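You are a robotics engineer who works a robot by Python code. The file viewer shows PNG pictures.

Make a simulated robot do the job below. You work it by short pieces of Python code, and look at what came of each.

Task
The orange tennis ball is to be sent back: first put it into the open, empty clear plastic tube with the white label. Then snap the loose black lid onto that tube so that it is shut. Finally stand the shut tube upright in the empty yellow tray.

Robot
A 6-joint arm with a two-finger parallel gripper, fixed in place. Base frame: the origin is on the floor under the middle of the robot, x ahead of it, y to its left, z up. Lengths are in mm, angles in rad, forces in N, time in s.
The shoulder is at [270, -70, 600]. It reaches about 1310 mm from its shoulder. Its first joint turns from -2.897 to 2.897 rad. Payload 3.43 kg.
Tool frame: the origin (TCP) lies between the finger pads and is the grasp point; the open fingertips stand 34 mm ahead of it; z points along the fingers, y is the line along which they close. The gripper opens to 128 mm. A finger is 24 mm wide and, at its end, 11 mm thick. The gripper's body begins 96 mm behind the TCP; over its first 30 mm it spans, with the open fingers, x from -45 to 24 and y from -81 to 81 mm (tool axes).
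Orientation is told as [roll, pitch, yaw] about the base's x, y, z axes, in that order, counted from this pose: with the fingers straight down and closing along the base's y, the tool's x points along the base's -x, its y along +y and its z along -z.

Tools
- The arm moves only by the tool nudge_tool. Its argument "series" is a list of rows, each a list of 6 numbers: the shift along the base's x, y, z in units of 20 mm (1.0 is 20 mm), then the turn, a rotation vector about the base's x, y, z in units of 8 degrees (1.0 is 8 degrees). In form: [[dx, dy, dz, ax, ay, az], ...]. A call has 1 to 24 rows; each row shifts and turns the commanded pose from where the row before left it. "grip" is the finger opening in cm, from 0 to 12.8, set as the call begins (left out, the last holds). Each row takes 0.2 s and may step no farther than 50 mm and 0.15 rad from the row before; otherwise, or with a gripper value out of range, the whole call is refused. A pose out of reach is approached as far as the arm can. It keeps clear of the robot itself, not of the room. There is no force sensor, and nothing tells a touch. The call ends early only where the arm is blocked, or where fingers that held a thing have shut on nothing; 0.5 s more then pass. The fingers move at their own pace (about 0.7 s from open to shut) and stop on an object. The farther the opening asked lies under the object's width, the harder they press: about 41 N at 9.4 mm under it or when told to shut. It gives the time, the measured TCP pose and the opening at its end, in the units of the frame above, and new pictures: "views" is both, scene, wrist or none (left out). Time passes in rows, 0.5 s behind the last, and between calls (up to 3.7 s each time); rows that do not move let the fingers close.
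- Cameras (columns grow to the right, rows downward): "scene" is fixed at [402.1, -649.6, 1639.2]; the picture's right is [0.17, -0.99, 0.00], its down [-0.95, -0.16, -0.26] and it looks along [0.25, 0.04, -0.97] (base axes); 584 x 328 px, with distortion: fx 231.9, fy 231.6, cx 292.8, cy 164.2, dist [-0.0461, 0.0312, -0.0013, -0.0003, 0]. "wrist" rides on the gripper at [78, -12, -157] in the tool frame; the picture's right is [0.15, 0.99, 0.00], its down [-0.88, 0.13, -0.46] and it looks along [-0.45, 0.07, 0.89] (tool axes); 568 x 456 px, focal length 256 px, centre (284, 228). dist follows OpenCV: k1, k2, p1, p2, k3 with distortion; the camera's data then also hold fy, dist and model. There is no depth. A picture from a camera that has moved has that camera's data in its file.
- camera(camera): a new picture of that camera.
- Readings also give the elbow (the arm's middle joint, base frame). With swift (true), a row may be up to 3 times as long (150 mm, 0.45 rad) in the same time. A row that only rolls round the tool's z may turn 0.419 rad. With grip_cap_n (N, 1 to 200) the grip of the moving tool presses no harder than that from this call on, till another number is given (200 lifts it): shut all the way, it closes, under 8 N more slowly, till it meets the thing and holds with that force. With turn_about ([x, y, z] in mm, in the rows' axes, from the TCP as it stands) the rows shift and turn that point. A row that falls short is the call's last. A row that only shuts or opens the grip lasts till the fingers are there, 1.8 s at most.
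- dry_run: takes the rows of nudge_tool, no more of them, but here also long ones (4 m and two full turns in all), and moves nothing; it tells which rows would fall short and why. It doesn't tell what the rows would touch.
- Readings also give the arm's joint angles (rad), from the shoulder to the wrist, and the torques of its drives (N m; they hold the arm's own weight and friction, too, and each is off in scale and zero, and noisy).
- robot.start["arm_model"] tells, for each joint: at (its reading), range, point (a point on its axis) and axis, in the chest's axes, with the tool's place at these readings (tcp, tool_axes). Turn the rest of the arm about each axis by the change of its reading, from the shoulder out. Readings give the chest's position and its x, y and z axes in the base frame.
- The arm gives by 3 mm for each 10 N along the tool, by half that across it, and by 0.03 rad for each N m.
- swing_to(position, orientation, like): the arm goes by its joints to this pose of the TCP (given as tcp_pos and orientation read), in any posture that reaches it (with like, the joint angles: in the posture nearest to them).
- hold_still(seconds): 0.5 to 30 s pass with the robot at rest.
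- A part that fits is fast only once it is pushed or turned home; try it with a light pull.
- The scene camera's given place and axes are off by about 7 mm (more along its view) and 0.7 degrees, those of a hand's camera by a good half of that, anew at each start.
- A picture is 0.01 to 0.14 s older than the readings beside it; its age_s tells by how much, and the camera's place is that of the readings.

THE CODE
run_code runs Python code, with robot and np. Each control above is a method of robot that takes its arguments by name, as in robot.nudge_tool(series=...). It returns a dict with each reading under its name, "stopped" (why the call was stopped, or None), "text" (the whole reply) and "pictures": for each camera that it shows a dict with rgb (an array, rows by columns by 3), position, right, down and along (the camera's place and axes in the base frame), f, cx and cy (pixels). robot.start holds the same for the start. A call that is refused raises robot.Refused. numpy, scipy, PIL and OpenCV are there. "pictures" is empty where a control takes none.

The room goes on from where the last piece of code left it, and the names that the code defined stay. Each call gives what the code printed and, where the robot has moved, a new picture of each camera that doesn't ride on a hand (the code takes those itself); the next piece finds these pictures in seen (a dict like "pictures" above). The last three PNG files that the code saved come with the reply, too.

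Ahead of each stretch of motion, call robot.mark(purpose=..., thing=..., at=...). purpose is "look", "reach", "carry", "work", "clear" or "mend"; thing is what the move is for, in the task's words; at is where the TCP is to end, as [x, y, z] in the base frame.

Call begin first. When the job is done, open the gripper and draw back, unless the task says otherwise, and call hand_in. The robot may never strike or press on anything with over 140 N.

Request:
begin()

```text
The code runs in /workdir/runs/start0.
time: 0.0
tcp_pos: [993.3, -88.2, 926.3]
orientation: [0.0, 0.001, -0.001]
finger_gap: 128.0
joint angles: [0.026, 0.342, 0.0, 1.204, 0.0, 1.593, -0.026]
joint torques: [-0.7, -27.23, 2.13, -11.53, 0.01, -0.07, -0.23]
elbow: [503.6, -75.1, 1124.1]
chest position: [270.9, -1.0, 598.7]
chest axes: [[1.0, 0.0, -0.0019], [0.0, 1.0, 0.0008], [0.0019, -0.0008, 1.0]]
at 0 s; pictures: scene
```

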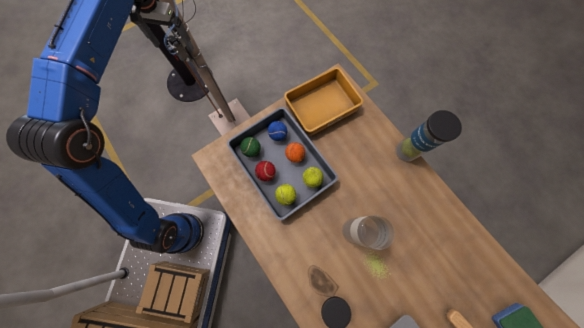

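```python
from PIL import Image
import cv2
print({k:v for k,v in robot.start.items() if k not in('pictures',)})
s=robot.camera(camera='scene'); w=robot.camera(camera='wrist')
S=s['pictures']['scene']; W=w['pictures']['wrist']
print({k:v for k,v in S.items() if k!='rgb'}); print({k:v for k,v in W.items() if k!='rgb'})
Image.fromarray(S['rgb']).resize((1752,984),Image.LANCZOS).save('s.png')
Image.fromarray(W['rgb']).resize((1136,912),Image.LANCZOS).save('w.png')
```

```text
{'stopped': None, 'text': 'time: 0.0\ntcp_pos: [993.3, -88.2, 926.3]\norientation: [0.0, 0.001, -0.001]\nfinger_gap: 128.0\njoint angles: [0.026, 0.342, 0.0, 1.204, 0.0, 1.593, -0.026]\njoint torques: [-0.7, -27.23, 2.13, -11.53, 0.01, -0.07, -0.23]\nelbow: [503.6, -75.1, 1124.1]\nchest position: [270.9, -1.0, 598.7]\nchest axes: [[1.0, 0.0, -0.0019], [0.0, 1.0, 0.0008], [0.0019, -0.0008, 1.0]]', 'time': 0.0, 'tcp_pos': [993.3, -88.2, 926.3], 'orientation': [0.0, 0.001, -0.001], 'finger_gap': 128.0, 'joint angles': [0.026, 0.342, 0.0, 1.204, 0.0, 1.593, -0.026], 'joint torques': [-0.7, -27.23, 2.13, -11.53, 0.01, -0.07, -0.23], 'elbow': [503.6, -75.1, 1124.1], 'chest position': [270.9, -1.0, 598.7], 'chest axes': [[1.0, 0.0, -0.0019], [0.0, 1.0, 0.0008], [0.0019, -0.0008, 1.0]], 'arm_model': {'at': [0.02548, 0.34278, 0.0, 1.20463, 0.0, 1.59331, -0.02531], 'range': [[-2.86234, 2.86234], [-1.46608, 2.05949], [0.0, 0.0], [0.03491, 2.56563], [-2.86234, 2.86234], [-2.00713, 2.00713], [-3.00197, 3.00197]], 'point': [[-0.8, -69.7, -163.2], [-1.2, -69.5, 1.8], [56.2, -70.9, 163.6], [232.4, -75.1, 526.2], [387.2, -79.0, 575.1], [718.6, -87.4, 583.5], [718.8, -87.5, 513.5]], 'axis': [[0.0019, -0.0008, -1.0], [0.0254, 0.9997, -0.0007], [0.0, 0.0, 0.0], [0.0254, 0.9997, -0.0007], [0.9994, -0.0254, 0.0254], [0.0254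, 0.9997, -0.0008], [0.0029, -0.0008, -1.0]], 'slides': [False, False, False, False, False, False, False], 'tcp': [719.3, -87.6, 332.5], 'tool_axes': [[-1.0, 0.0001, -0.0029], [0.0001, 1.0, -0.0008], [0.0029, -0.0008, -1.0]]}}
{'position': array([ 402.1, -649.6, 1639.2]), 'right': array([ 0.1658, -0.9862,  0.    ]), 'down': array([-0.9531, -0.1603, -0.2567]), 'along': array([ 0.2532,  0.0426, -0.9665]), 'f': 231.9, 'cx': 292.8, 'cy': 164.2, 'fy': 231.6, 'dist': array([-0.0461,  0.0312, -0.0013, -0.0003,  0.    ]), 'model': 'radial', 'age_s': 0.037}
{'position': array([ 915.3, -101.1, 1083.4]), 'right': array([-1.457e-01,  9.893e-01,  6.000e-04]), 'down': array([0.8811, 0.1294, 0.455 ]), 'along': array([ 0.4501,  0.0669, -0.8905]), 'f': 256.2, 'cx': 284.0, 'cy': 228.0, 'age_s': 0.022}
at 0 s; pictures: s.png, w.png
```

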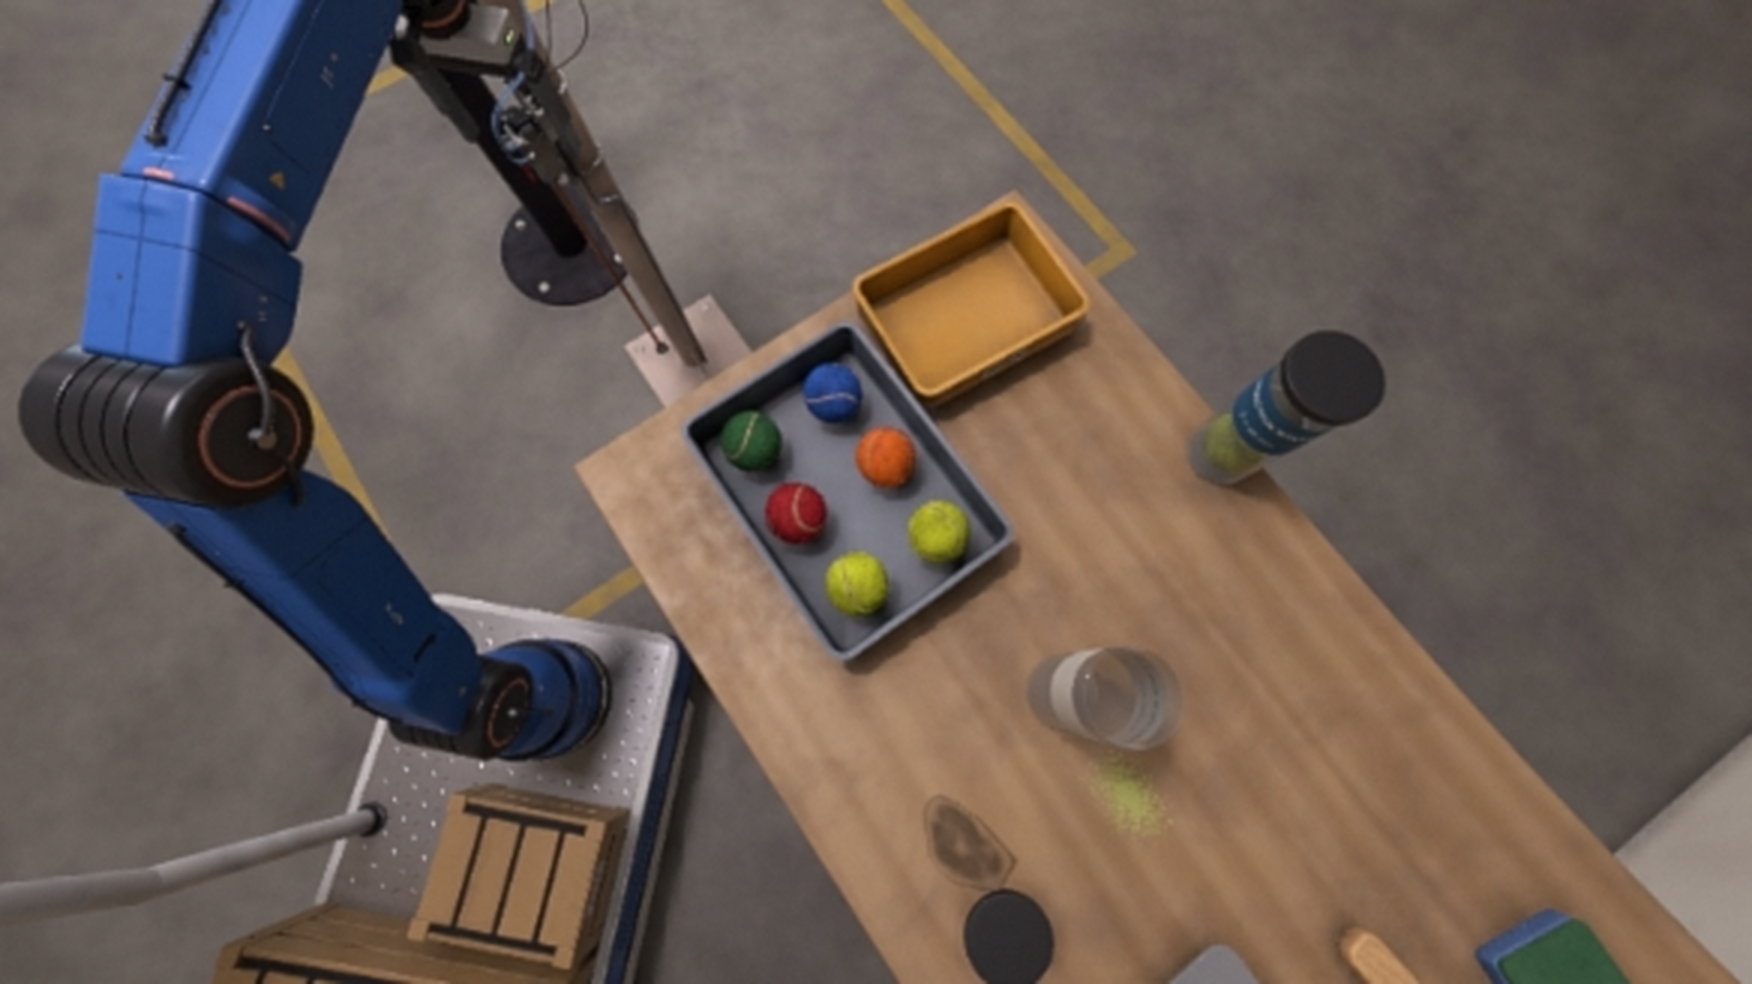

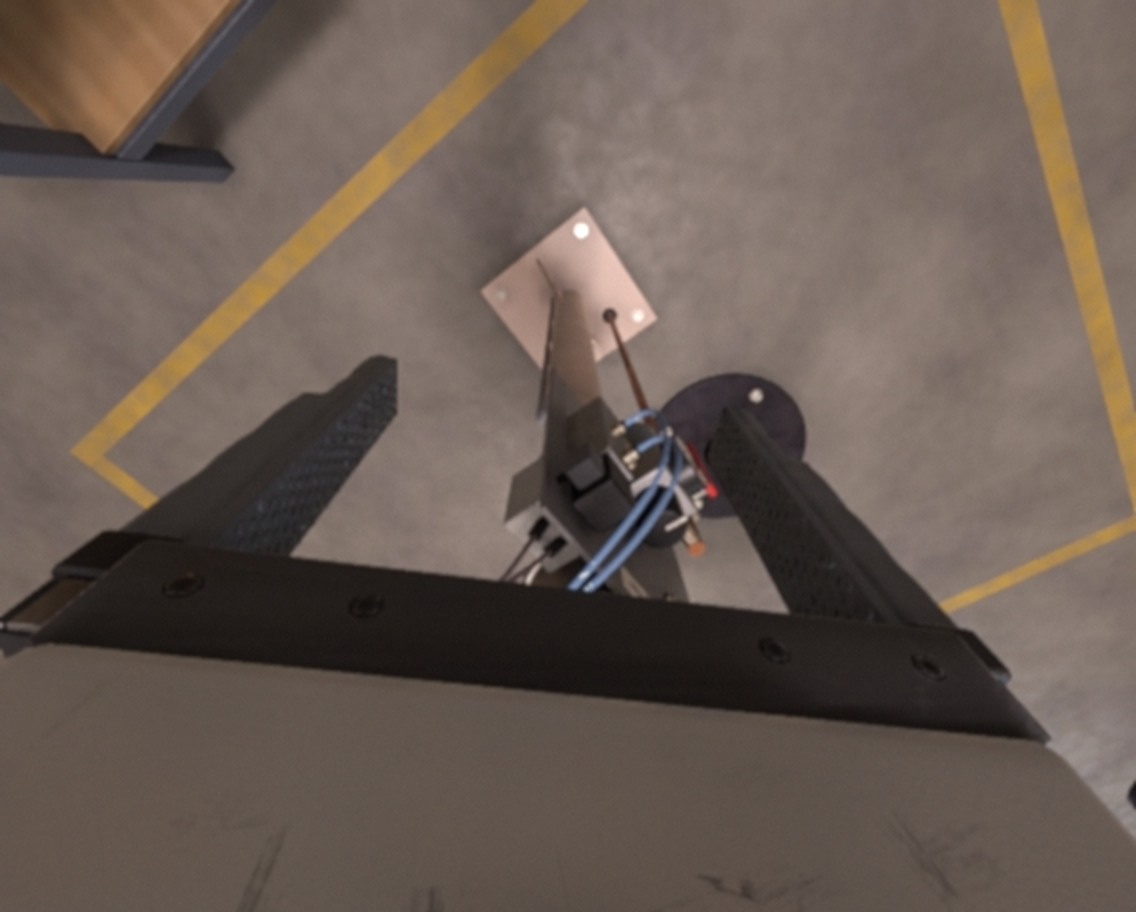

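```python
def ray(P,u,v):
    if 'dist' in P:
        K=np.array([[P['f'],0,P['cx']],[0,P.get('fy',P['f']),P['cy']],[0,0,1]])
        x,y=cv2.undistortPoints(np.array([[[u,v]]],float),K,np.array(P['dist'])).ravel()
    else:
        x=(u-P['cx'])/P['f']; y=(v-P['cy'])/P['f']
    d=np.array(P['along'])+x*np.array(P['right'])+y*np.array(P['down'])
    return d/np.linalg.norm(d)
def onz(P,u,v,z):
    d=ray(P,u,v); o=np.array(P['position']); return o+d*(z-o[2])/d[2]
def proj(P,X):
    X=np.atleast_2d(X).astype(float)-np.array(P['position'])
    x=X@P['right'];y=X@P['down'];z=X@P['along']; x=x/z;y=y/z
    if 'dist' in P:
        k1,k2,p1,p2,k3=P['dist']; r2=x*x+y*y; k=1+k1*r2+k2*r2**2+k3*r2**3
        x,y=x*k+2*p1*x*y+p2*(r2+2*x*x), y*k+p1*(r2+2*y*y)+2*p2*x*y
    return np.stack([P['f']*x+P['cx'],P.get('fy',P['f'])*y+P['cy']],1)
def crop(P,x0,y0,x1,y1,k,name=None,gain=1.0,curves=None):
    im=P['rgb'] if isinstance(P,dict) else P
    c=np.clip(im[y0:y1,x0:x1].astype(float)*gain,0,255).astype(np.uint8)
    c=cv2.resize(c,None,fx=k,fy=k,interpolation=cv2.INTER_CUBIC)
    step=10 if k>=5 else 20
    for x in range((x0//step+1)*step,x1,step):
        X=int((x-x0+.5)*k); cv2.line(c,(X,0),(X,8),(255,255,255),1); cv2.putText(c,str(x),(X-12,20),0,0.35,(255,255,255),1)
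    for y in range((y0//step+1)*step,y1,step):
        Y=int((y-y0+.5)*k); cv2.line(c,(0,Y),(8,Y),(255,255,255),1); cv2.putText(c,str(y),(10,Y+4),0,0.35,(255,255,255),1)
    if curves:
        cols=[(0,255,0),(255,0,255),(0,255,255),(255,0,0),(255,255,0)]
        for i,cu in enumerate(curves):
            for u,v in cu:
                cv2.circle(c,(int(round((u-x0+.5)*k-.5)),int(round((v-y0+.5)*k-.5))),1,cols[i%5],-1)
    if name: Image.fromarray(c).save(name)
    return c
def avgcam(name,n=6):
    ps=[robot.camera(camera=name)['pictures'][name] for _ in range(n)]
    P=dict(ps[-1]); P['rgb']=np.mean([p['rgb'] for p in ps],0).round().astype(np.uint8); return P
S0=avgcam('scene',4)
crop(S0,215,55,375,230,6,'a.png')
crop(S0,295,200,420,328,8,'b.png')
crop(S0,380,95,480,180,8,'c.png')
print(robot.camera(camera='scene')['text'])
```

```text
taken
at 0 s; pictures: a.png, b.png, c.png
```

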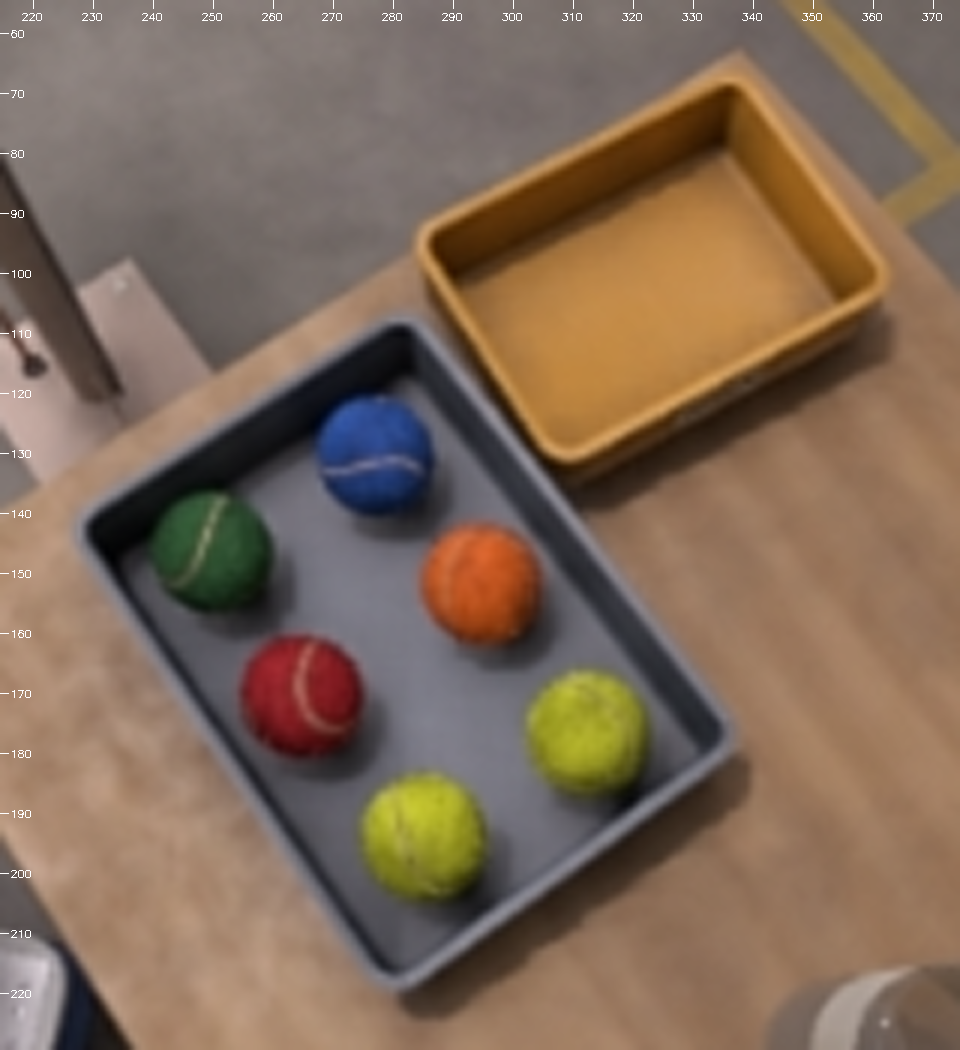

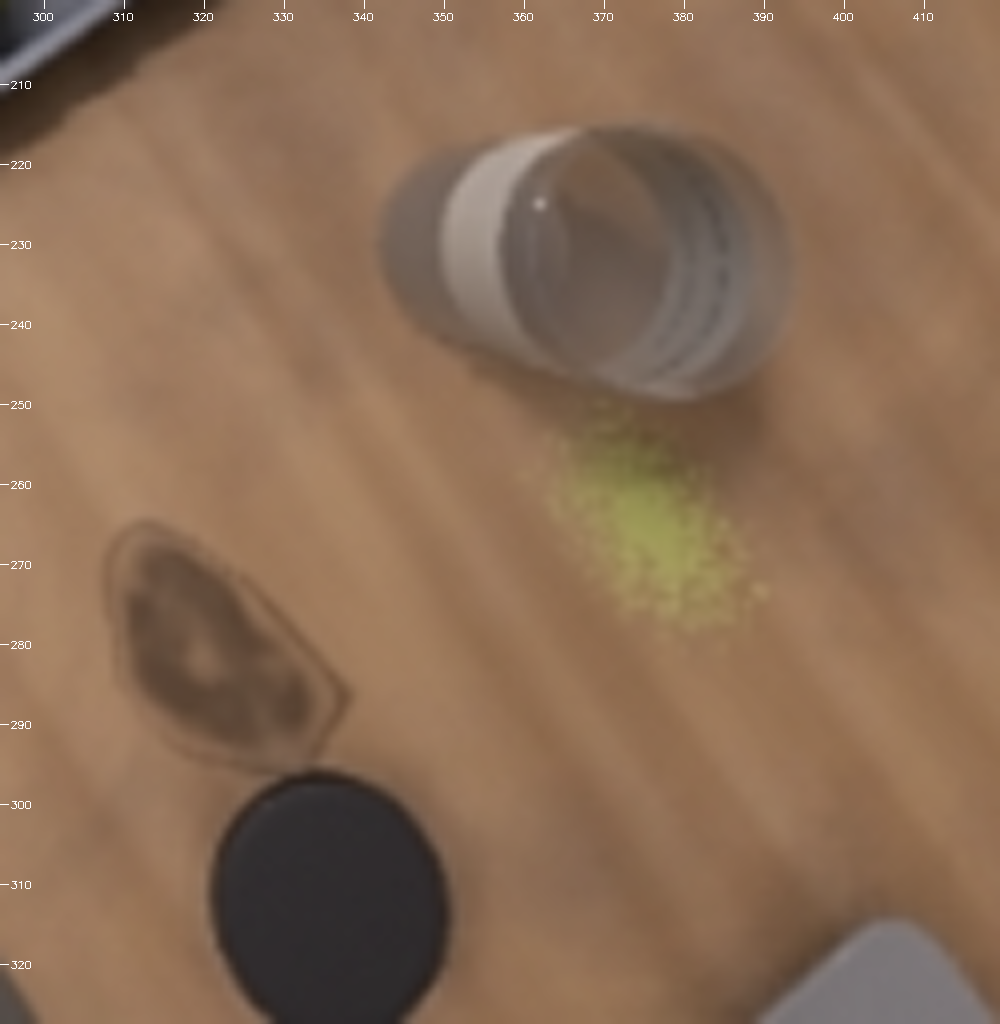

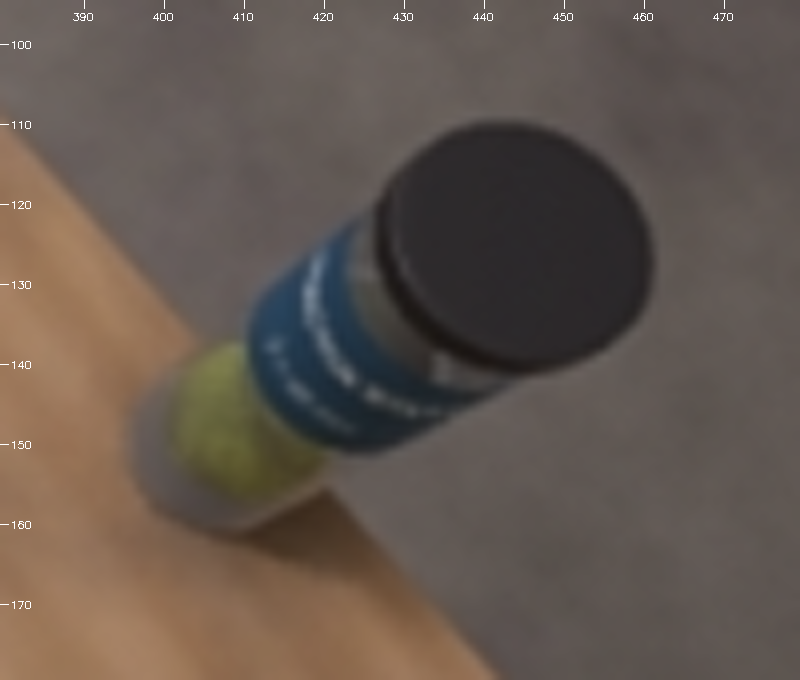

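```python
for n,(u,v,d) in dict(orange=(294.7,151.7,20.1),blue=(277.2,130.3,19.7),green=(250,146.3,20.2),red=(265,170.3,20.6),y1=(285.2,194,21.1),y2=(312.5,176.5,20.7)).items():
    r=ray(S0,u,v); dep=231.9*66/d; print(n,S0['position']+r*dep/(r@S0['along']))
for zt in (820,860):
    print(zt)
    for n,(u,v,h) in dict(orange=(294.7,151.7,36),tubebot=(354.5,230,0),tubetop=(377,232.3,170),lid=(335.7,312.5,15),tube2bot=(407.5,149.5,0),tube2top=(444.5,125,220),
       y1=(283.5,94.5,60),y2=(337,66.5,60),y3=(363,101,60),y4=(308,133.5,60),g1=(227,142,50),g2=(282.5,106,50),g3=(338,177,50),g4=(281,220.5,50),t1=(192,155,0),t2=(338,63,0),t3=(299,327,0),t4=(578,327,0)).items():
        print(n,onz(S0,u,v,zt+h).round())
print('nadir',proj(S0,[402.1,-649.6,0]))
print('post base',onz(S0,231,120,0),onz(W,284,150,0))
def tri(*obs):
    A=np.zeros((3,3));b=np.zeros(3)
    for P,u,v in obs:
        d=ray(P,u,v);M=np.eye(3)-np.outer(d,d);A+=M;b+=M@P['position']
    X=np.linalg.solve(A,b)
    return X,[round(float(np.linalg.norm(np.cross(X-P['position'],ray(P,u,v)))),1) for P,u,v in obs]
crop(S0,110,0,250,130,7,'a.png',gain=1.5)
crop(W,220,90,420,310,4,'b.png',gain=1.3)
```

```text
orange [ 635.09294807 -616.72918208  913.83158275]
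blue [ 698.57339376 -546.69421668  917.55177631]
green [ 626.57611841 -469.8292769   921.97549579]
red [ 556.7600762  -533.20049292  916.11460711]
y1 [ 492.74345138 -610.21463083  914.16568136]
y2 [ 562.2684421  -686.38797789  914.51937645]
820
orange [ 654. -614.  856.]
tubebot [ 422. -860.  820.]
tubetop [ 421. -878.  990.]
lid [ 163. -825.  835.]
tube2bot [  744. -1029.   820.]
tube2top [  744. -1029.  1040.]
y1 [ 858. -538.  880.]
y2 [1013. -719.  880.]
y3 [ 881. -831.  880.]
y4 [ 720. -650.  880.]
g1 [ 645. -373.  870.]
g2 [ 816. -541.  870.]
g3 [ 585. -774.  870.]
g4 [ 411. -609.  870.]
t1 [ 589. -238.  820.]
t2 [1079. -727.  820.]
t3 [ 100. -720.  820.]
t4 [  256. -1547.   820.]
860
orange [ 641. -616.  896.]
tubebot [ 421. -850.  860.]
tubetop [ 420. -864. 1030.]
lid [ 175. -816.  875.]
tube2bot [  728. -1010.   860.]
tube2top [  721. -1004.  1080.]
y1 [ 834. -544.  920.]
y2 [ 981. -716.  920.]
y3 [ 856. -821.  920.]
y4 [ 703. -650.  920.]
g1 [ 632. -387.  910.]
g2 [ 795. -547.  910.]
g3 [ 575. -768.  910.]
g4 [ 411. -611.  910.]
t1 [ 580. -258.  860.]
t2 [1046. -723.  860.]
t3 [ 114. -717.  860.]
t4 [  263. -1503.   860.]
nadir [[292.79509239 225.45818117]]
post base [1101.36123444  -47.20098499    0.        ] [1106.75864693  -72.14241501    0.        ]
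at 0 s; pictures: a.png, b.png
```

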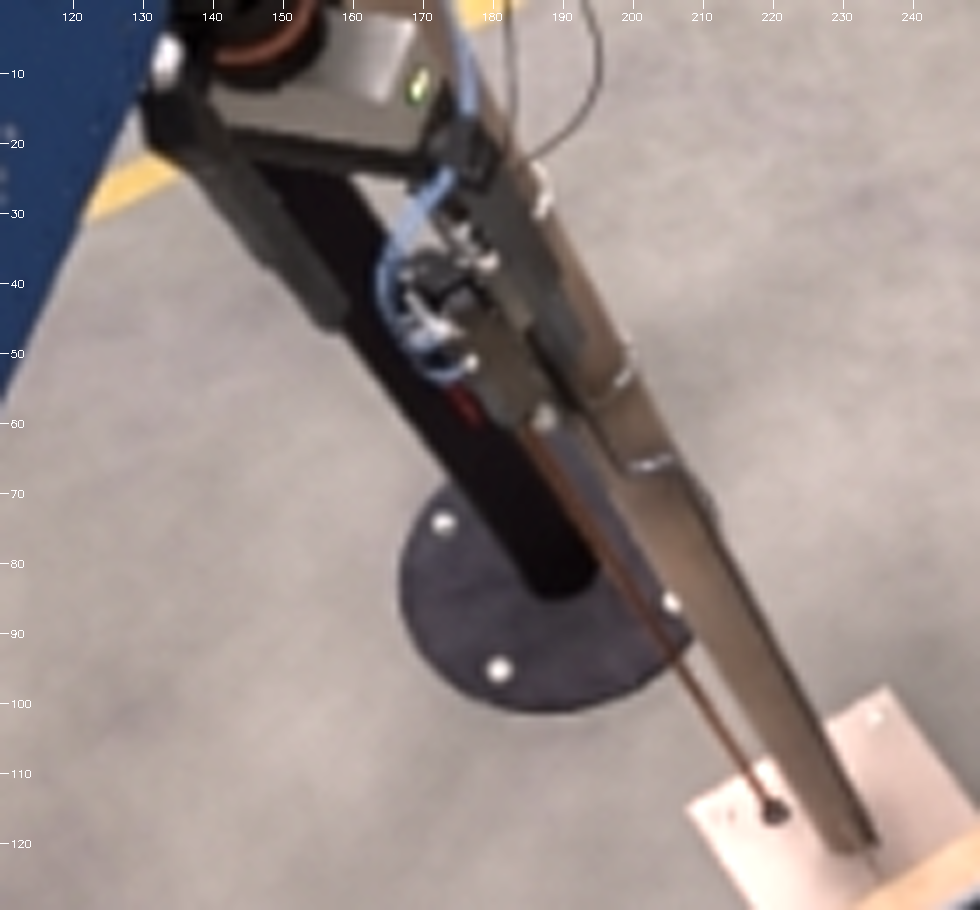

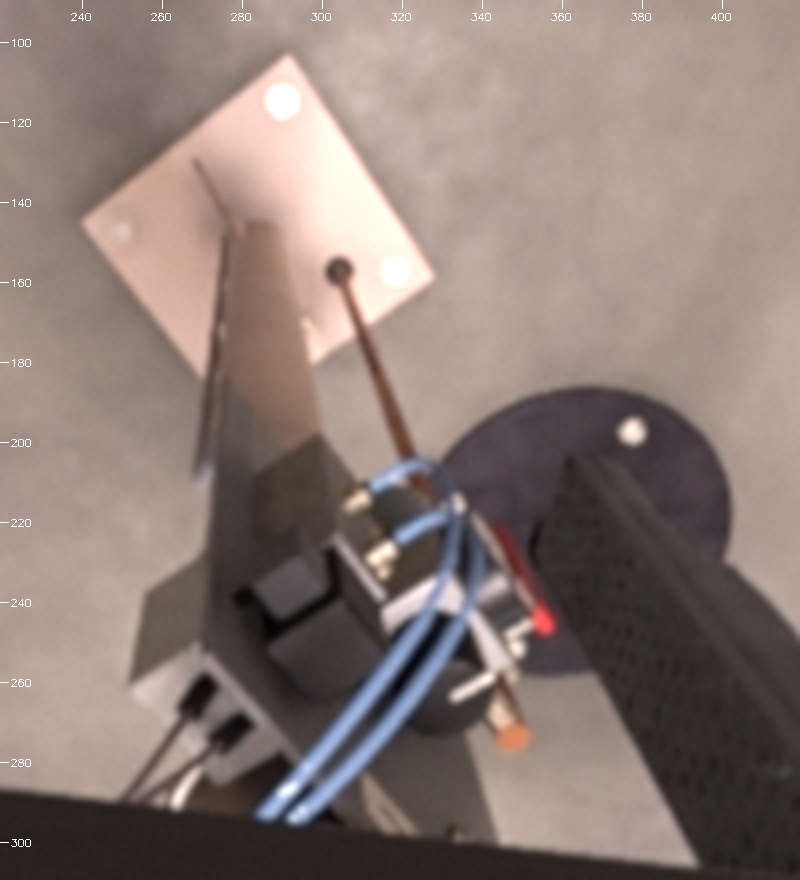

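```python
from scipy.spatial.transform import Rotation as Ro, Slerp
from scipy.optimize import least_squares
R0=np.diag([-1.,1,-1])
def Rof(o): return Ro.from_euler('xyz',o).as_matrix()@R0
def RT(tilt,yaw,roll=0): return Rof(np.radians([roll,-tilt,yaw]))
st=dict(p=np.array(robot.start['tcp_pos']),R=Rof(robot.start['orientation']),last=robot.start)
def bez(pts,t):
    pts=[np.array(p,float) for p in pts]
    while len(pts)>1: pts=[a*(1-t)+b*t for a,b in zip(pts[:-1],pts[1:])]
    return pts[0]
def plan(p1,R1=None,ctrl=(),n=None,vmax=42,wmax=0.12,p0=None,Ra=None,rspan=(0,1)):
    p0=st['p'] if p0 is None else p0; Ra=st['R'] if Ra is None else Ra
    R1=Ra if R1 is None else R1
    pts=[p0,*ctrl,p1]; ts=np.linspace(0,1,301); c=np.array([bez(pts,t) for t in ts])
    L=np.r_[0,np.cumsum(np.linalg.norm(np.diff(c,axis=0),axis=1))]
    rv=Ro.from_matrix(R1@Ra.T).as_rotvec()
    if n is None: n=int(max(3,np.ceil(1.3*max(L[-1]/vmax,np.linalg.norm(rv)/(rspan[1]-rspan[0])/wmax))))
    tt=(np.arange(n)+.5)/n; v=np.clip(np.minimum(tt,1-tt)/0.23,0,1); s=np.r_[0,np.cumsum(v)]/v.sum()
    P=np.stack([np.interp(s*L[-1],L,c[:,i]) for i in range(3)],1) if L[-1]>1e-6 else np.tile(p0,(n+1,1))
    sr=np.clip((s-rspan[0])/(rspan[1]-rspan[0]),0,1)
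    return [[*map(float,(P[i+1]-P[i])/20),*map(float,np.degrees(rv*(sr[i+1]-sr[i]))/8)] for i in range(n)]
def go(rows,**k):
    r=robot.nudge_tool(series=rows,**k)
    for row in rows:
        st['p']=st['p']+np.array(row[:3])*20
        st['R']=Ro.from_rotvec(np.radians(np.array(row[3:])*8)).as_matrix()@st['R']
    st['last']=r
    print(r['text'].split('chest')[0],'stopped:',r['stopped'])
    print('cmd',st['p'].round(1),'meas-cmd',(np.array(r['tcp_pos'])-st['p']).round(1),'rot err',Ro.from_matrix(Rof(r['orientation'])@st['R'].T).as_rotvec().round(4))
    return r
Z=[0,0,0,0,0,0]
ball=np.array([635,-617,915.])
Rb=RT(28,-75)
hover=ball-Rb[:,2]*170
rows=plan(hover,Rb,ctrl=[(830,-220,1085)])
print(hover,len(rows),np.abs(rows).max(0))
print(robot.dry_run(series=rows)['text'])
def longrow(p,R,p0=None,Ra=None):
    p0=st['p'] if p0 is None else p0; Ra=st['R'] if Ra is None else Ra
    return [*map(float,(np.array(p)-p0)/20),*map(float,np.degrees(Ro.from_matrix(R@Ra.T).as_rotvec())/8)]
def dry(*poses):
    rows=[];p0=st['p'];Ra=st['R']
    for p,R in poses: rows.append(longrow(p,R,p0,Ra)); p0=np.array(p,float);Ra=R
    return robot.dry_run(series=rows)['text']
for t in (10,15,20,25,28):
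  for z in (1120,1160): print(t,z,dry((hover,Rb),((418,-835,z),RT(t,-79))))
crop(W,0,160,568,380,3,'a.png',gain=2.2)
```

```text
[ 614.34360913 -539.90929978 1065.10109079] 20 [1.28449018 1.63009988 0.93655452 0.14861645 0.19348034 0.59402625]
every row is in reach
10 1120 would fall short: row 2 (row 2: joint 5 at its end (1 is at the shoulder); short by 5.0 mm and 0.0 rad; no clear posture reaches the last pose from here; it does with the tool turned by [-0.297, -0.436, 0.07] rad about the base axes)
10 1160 would fall short: row 2 (row 2: joint 5 at its end (1 is at the shoulder); short by 41.0 mm and 0.035 rad; no clear posture reaches the last pose from here; it does with the tool turned by [-0.506, -0.105, 0.0] rad about the base axes)
15 1120 every row is in reach
15 1160 would fall short: row 2 (row 2: joint 5 at its end (1 is at the shoulder); short by 15.0 mm and 0.017 rad; no clear posture reaches the last pose from here; it does with the tool turned by [-0.297, -0.419, 0.105] rad about the base axes)
20 1120 every row is in reach
20 1160 every row is in reach
25 1120 every row is in reach
25 1160 every row is in reach
28 1120 every row is in reach
28 1160 every row is in reach
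at 0 s; pictures: scene, a.png
```

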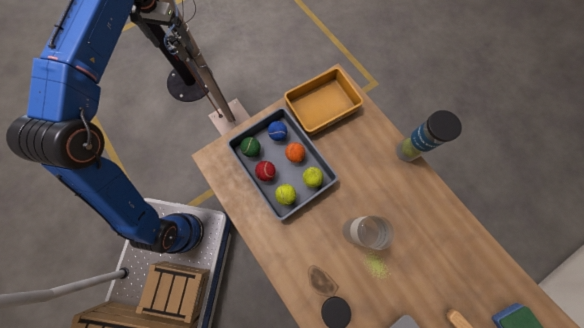

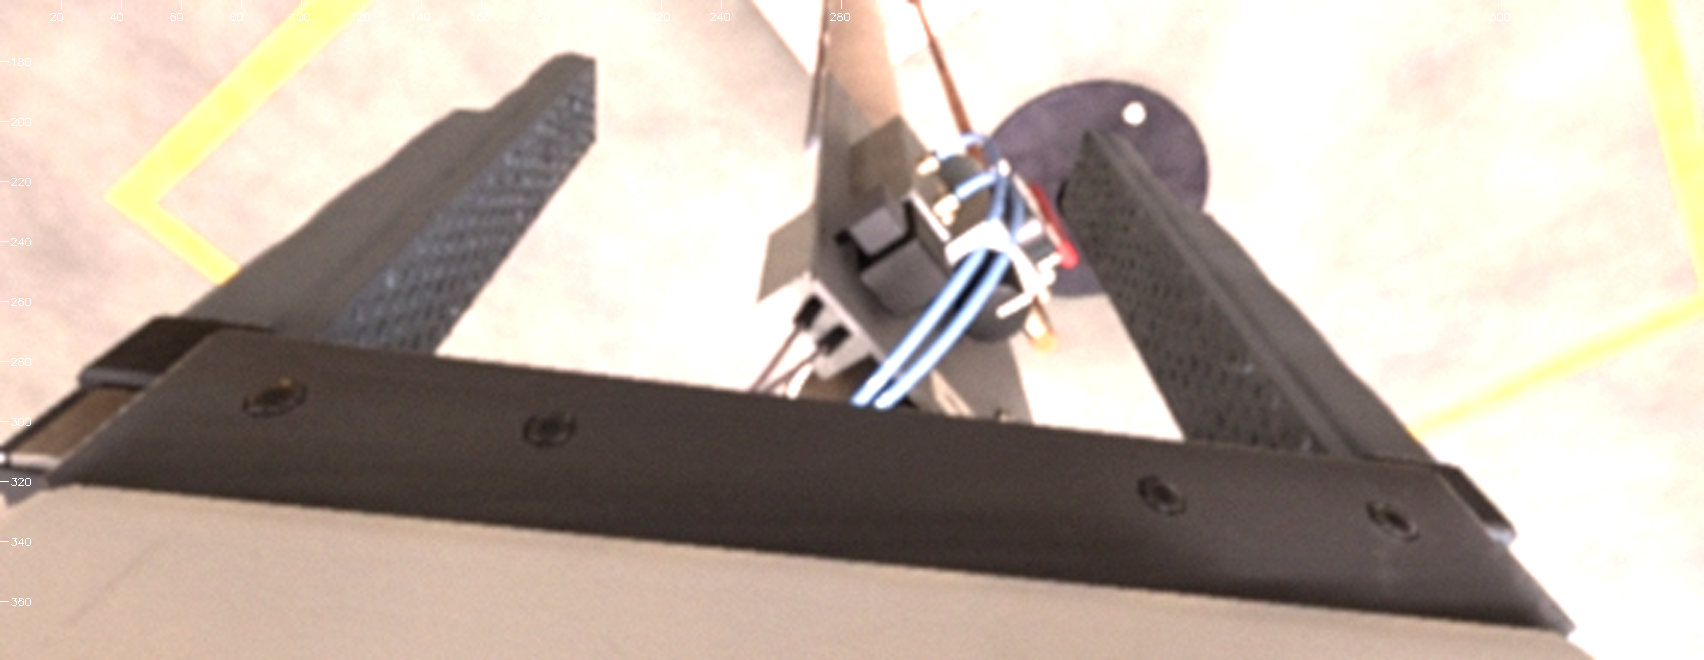

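```python
def T2B(x,r=None):
    r=st['last'] if r is None else r
    return np.array(r['tcp_pos'])+np.atleast_2d(x)@Rof(r['orientation']).T
print(proj(W,T2B([[12,-64,34],[-12,-64,34],[12,64,34],[-12,64,34]])))
W0=avgcam('wrist',4); r0=st['last']
robot.mark(purpose='reach',thing='orange tennis ball',at=[633,-609,930])
r=go(rows,grip=8.6)
W1=avgcam('wrist',4); S1=avgcam('scene',4); r1=r
crop(W1,0,0,568,340,3,'w.png'); crop(S1,150,0,480,328,3,'s.png')
```

```text
[[205.3982022  181.70658921]
 [205.15053104 210.25015397]
 [366.91420962 204.49098727]
 [358.57849632 230.75221974]]
time: 5.1
tcp_pos: [614.0, -540.3, 1066.6]
orientation: [0.0, -0.493, -1.304]
finger_gap: 86.1
joint angles: [0.852, -0.087, 0.0, 1.508, -0.216, 1.276, 0.469]
joint torques: [-0.96, -12.32, 2.2, -11.5, -0.34, -0.9, -0.2]
elbow: [266.5, -63.2, 1171.6]
joints allow a turn about the tool's z of: [2.443, -3.491]
 stopped: None
cmd [ 614.3 -539.9 1065.1] meas-cmd [-0.3 -0.4  1.5] rot err [-0.0042 -0.0011  0.005 ]
at 5 s; pictures: scene, w.png, s.png
```

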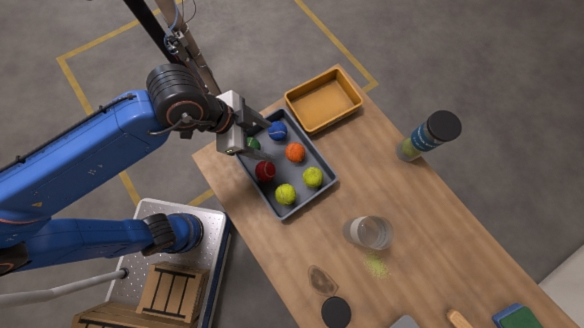

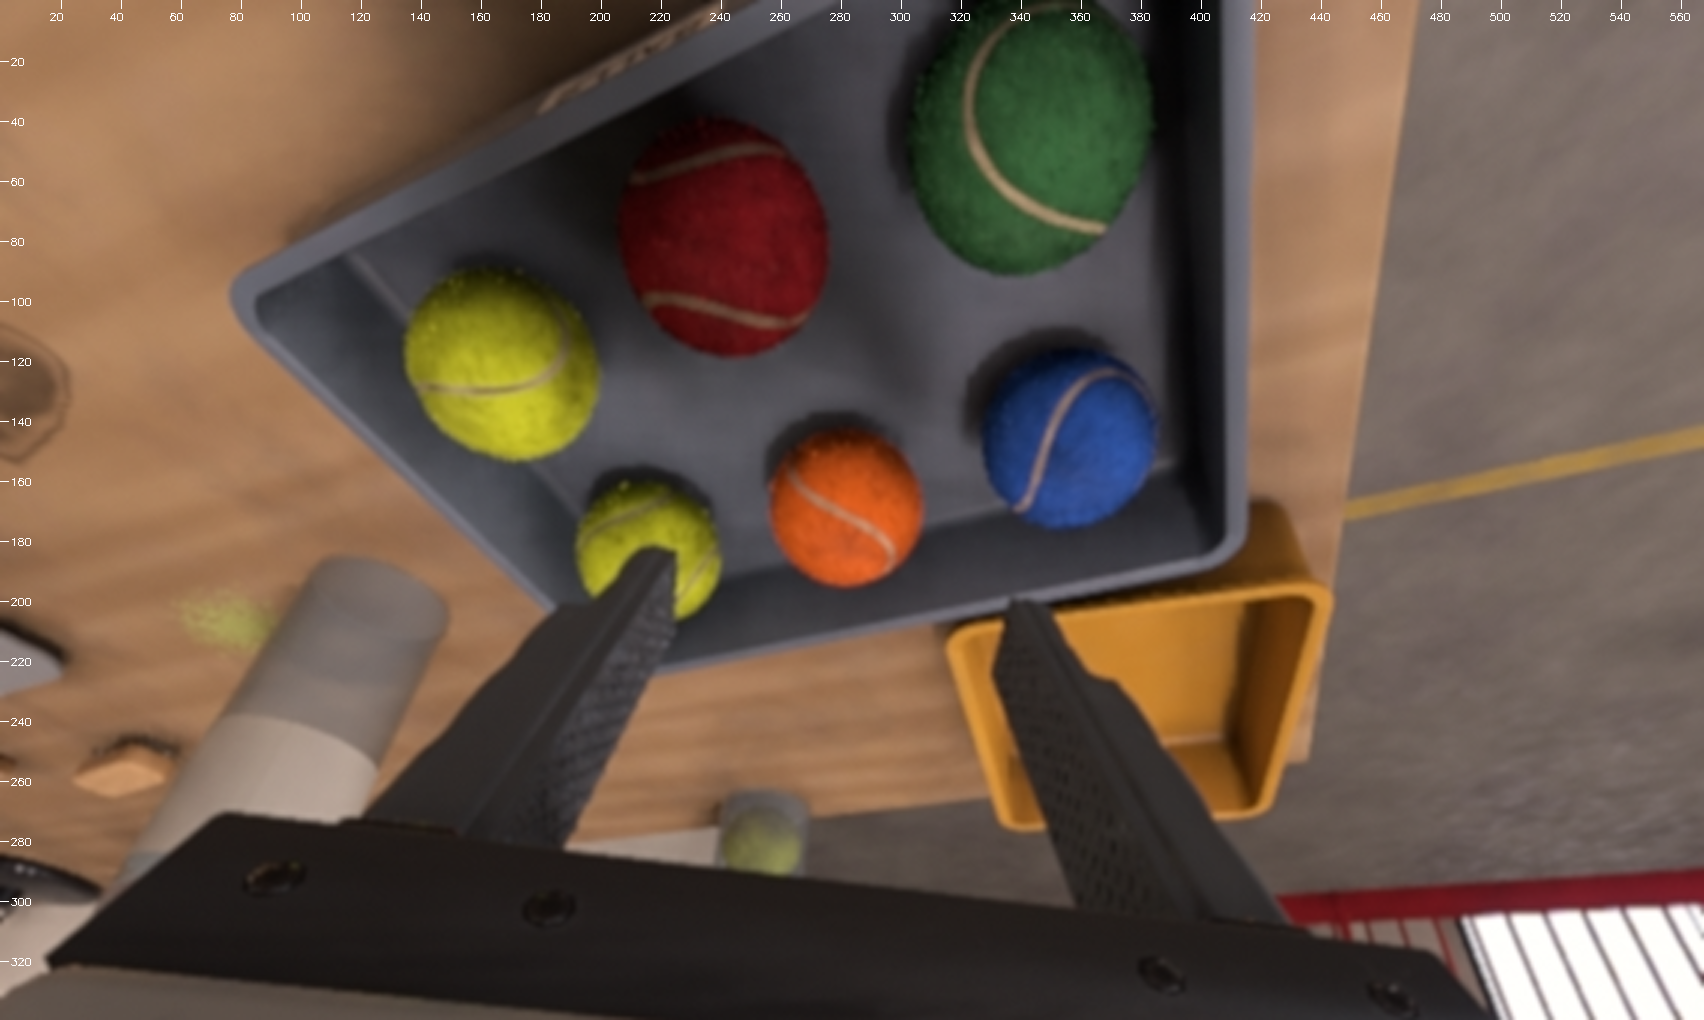

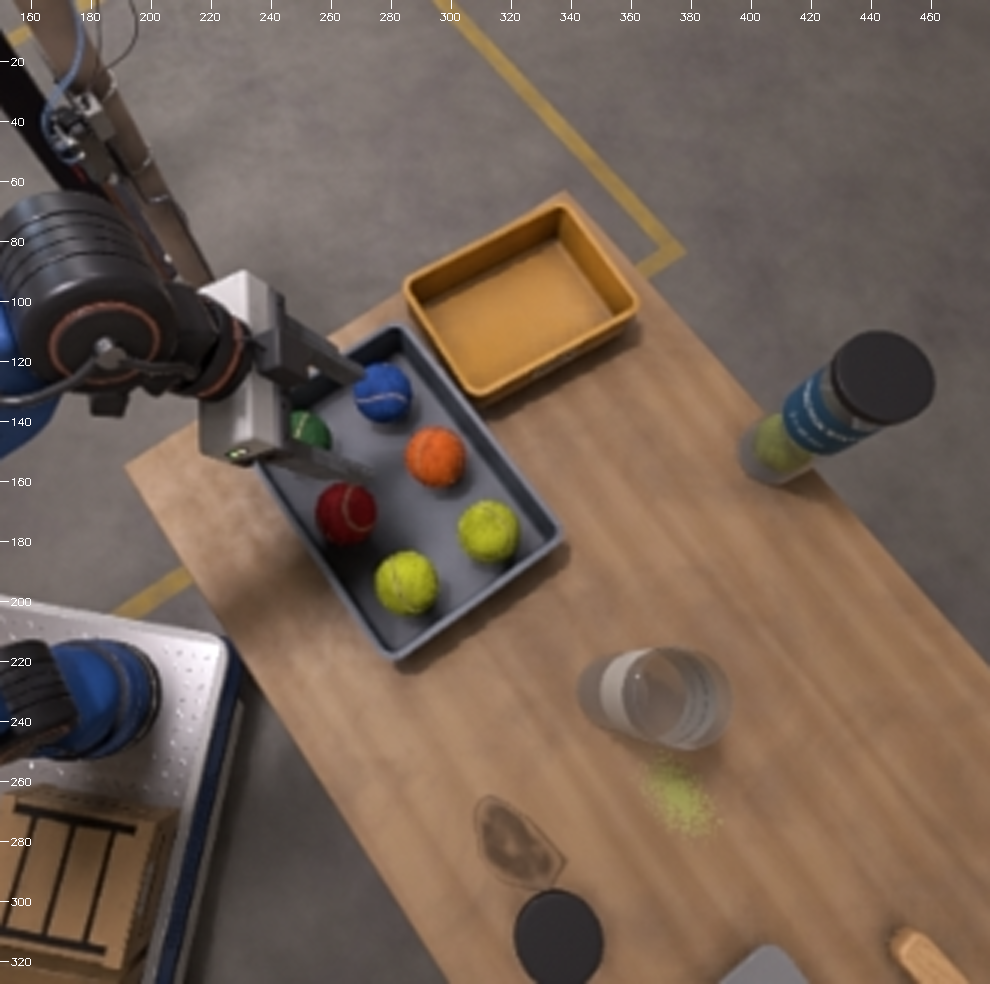

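```python
from scipy.ndimage import map_coordinates, gaussian_filter
def edges(P,cu,nrm,w=4,mode='rgb',sign=0,tang=1):
    im=P['rgb'].astype(np.float32)
    if mode=='lab': im=cv2.cvtColor(im/255,cv2.COLOR_RGB2Lab); im[...,0]*=0.4
    if mode=='gray': im=im.mean(2,keepdims=True)
    t=np.arange(-w-1,w+1.01,0.1); out=[];st_=[]
    for p,n in zip(cu,nrm):
        tg=np.array([-n[1],n[0]]); prof=0
        for k in range(-tang,tang+1):
            q=p+t[:,None]*n+k*tg*0.7
            prof=prof+np.stack([map_coordinates(im[...,c],[q[:,1],q[:,0]],order=1,mode='nearest') for c in range(im.shape[2])],1)
        prof=prof/(2*tang+1)
        g=gaussian_filter(prof,(6,0),order=(1,0))*10
        m=np.linalg.norm(g,axis=1) if sign==0 else sign*g.sum(1)
        m[:10]=-1;m[-10:]=-1;i=m.argmax(); out.append(p+t[i]*n); st_.append(m[i])
    return np.array(out),np.array(st_)
def normals(cu):
    d=np.gradient(cu,axis=0); n=np.stack([d[:,1],-d[:,0]],1); return n/np.linalg.norm(n,axis=1)[:,None]
def rays(P,uv): 
    uv=np.array(uv,float)
    if 'dist' in P:
        K=np.array([[P['f'],0,P['cx']],[0,P.get('fy',P['f']),P['cy']],[0,0,1]])
        xy=cv2.undistortPoints(uv[:,None,:],K,np.array(P['dist']))[:,0]
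    else: xy=(uv-[P['cx'],P['cy']])/P['f']
    d=P['along']+xy[:,:1]*P['right']+xy[:,1:]*P['down']; return d/np.linalg.norm(d,axis=1)[:,None]
def sph(P,c,r,n=48):
    d=np.array(c)-P['position'];L=np.linalg.norm(d);d/=L;a=np.cross(d,[1,0,0]);a/=np.linalg.norm(a);b=np.cross(d,a)
    t=np.linspace(0,2*np.pi,n,endpoint=False)[:,None];al=np.arcsin(r/L)
    return proj(P,P['position']+100*(d*np.cos(al)+np.sin(al)*(a*np.cos(t)+b*np.sin(t))))
def sphres(P,uv,c,r):
    d=np.array(c)-P['position'];L=np.linalg.norm(d)
    return (np.arccos(np.clip(rays(P,uv)@d/L,-1,1))-np.arcsin(r/L))*P['f']
def fitsph(P,u,v,dpx,w):
    r=ray(P,u,v); c=P['position']+r*P['f']*66/dpx/(r@P['along'])
    for ww in (w,w/2,1.5):
        cu=sph(P,c,33);e,s=edges(P,cu,normals(cu),ww,'rgb')
        ok=(e[:,1]>2)&(s>3); e=e[ok]
        c=least_squares(lambda c:sphres(P,e,c,33),c,loss='cauchy',f_scale=.5).x
    res=sphres(P,e,c,33); return c,e[abs(res)<0.9]
bs=dict(orange=(294.7,151.7,20.1),blue=(277.2,130.3,19.7),green=(250,146.3,20.2),red=(265,170.3,20.6),y1=(285.2,194,21.1),y2=(312.5,176.5,20.7))
bw=dict(orange=(281.7,169,51),blue=(356,146,57),green=(343,43,78),red=(241,80,69),y1=(168,121,61),y2=(216,183,47))
BE={}
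for k in bs:
    c1,e1=fitsph(S0,*bs[k],2);c2,e2=fitsph(W1,*bw[k],4);BE[k]=(e1,e2)
    print(k,c1.round(1),c2.round(1),len(e1),len(e2),tri((S0,*proj(S0,c1)[0]),(W1,*proj(W1,c2)[0])))
crop(W1,190,170,380,250,8,'a.png',gain=1.8)
crop(S1,225,90,295,170,12,'b.png',gain=1.5,curves=[proj(S1,T2B([[12,-43,34],[-12,-43,34],[12,43,34],[-12,43,34],[-12,54,34],[-12,-54,34]]))])
crop(W1,20,170,170,310,7,'c.png',gain=1.4)
```

```text
orange [ 635.8 -617.   909.7] [ 633.8 -626.7  915.5] 45 47 (array([ 630.77815211, -617.74117706,  925.84918812]), [0.2, 0.2])
blue [ 696.6 -546.9  919.2] [ 698.2 -556.1  915.1] 43 46 (array([ 691.98125236, -548.33603958,  928.50234261]), [0.8, 0.8])
green [ 625.5 -469.9  919. ] [ 627.9 -477.2  916.6] 44 37 (array([ 623.01362151, -472.93402011,  931.10235985]), [1.2, 1.2])
red [ 557.  -532.   910.5] [ 556.7 -540.9  915.2] 45 48 (array([ 555.46536968, -534.87778514,  925.36065631]), [1.6, 1.6])
y1 [ 499.9 -606.3  863. ] [ 491.8 -620.   914.4] 44 47 (array([ 493.4662697 , -610.32855402,  925.05418476]), [1.5, 1.5])
y2 [ 570.8 -687.3  875.1] [ 560.4 -695.7  915.5] 39 37 (array([ 560.14438545, -684.87461152,  924.88763481]), [0.3, 0.3])
at 5 s; pictures: a.png, b.png, c.png
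```

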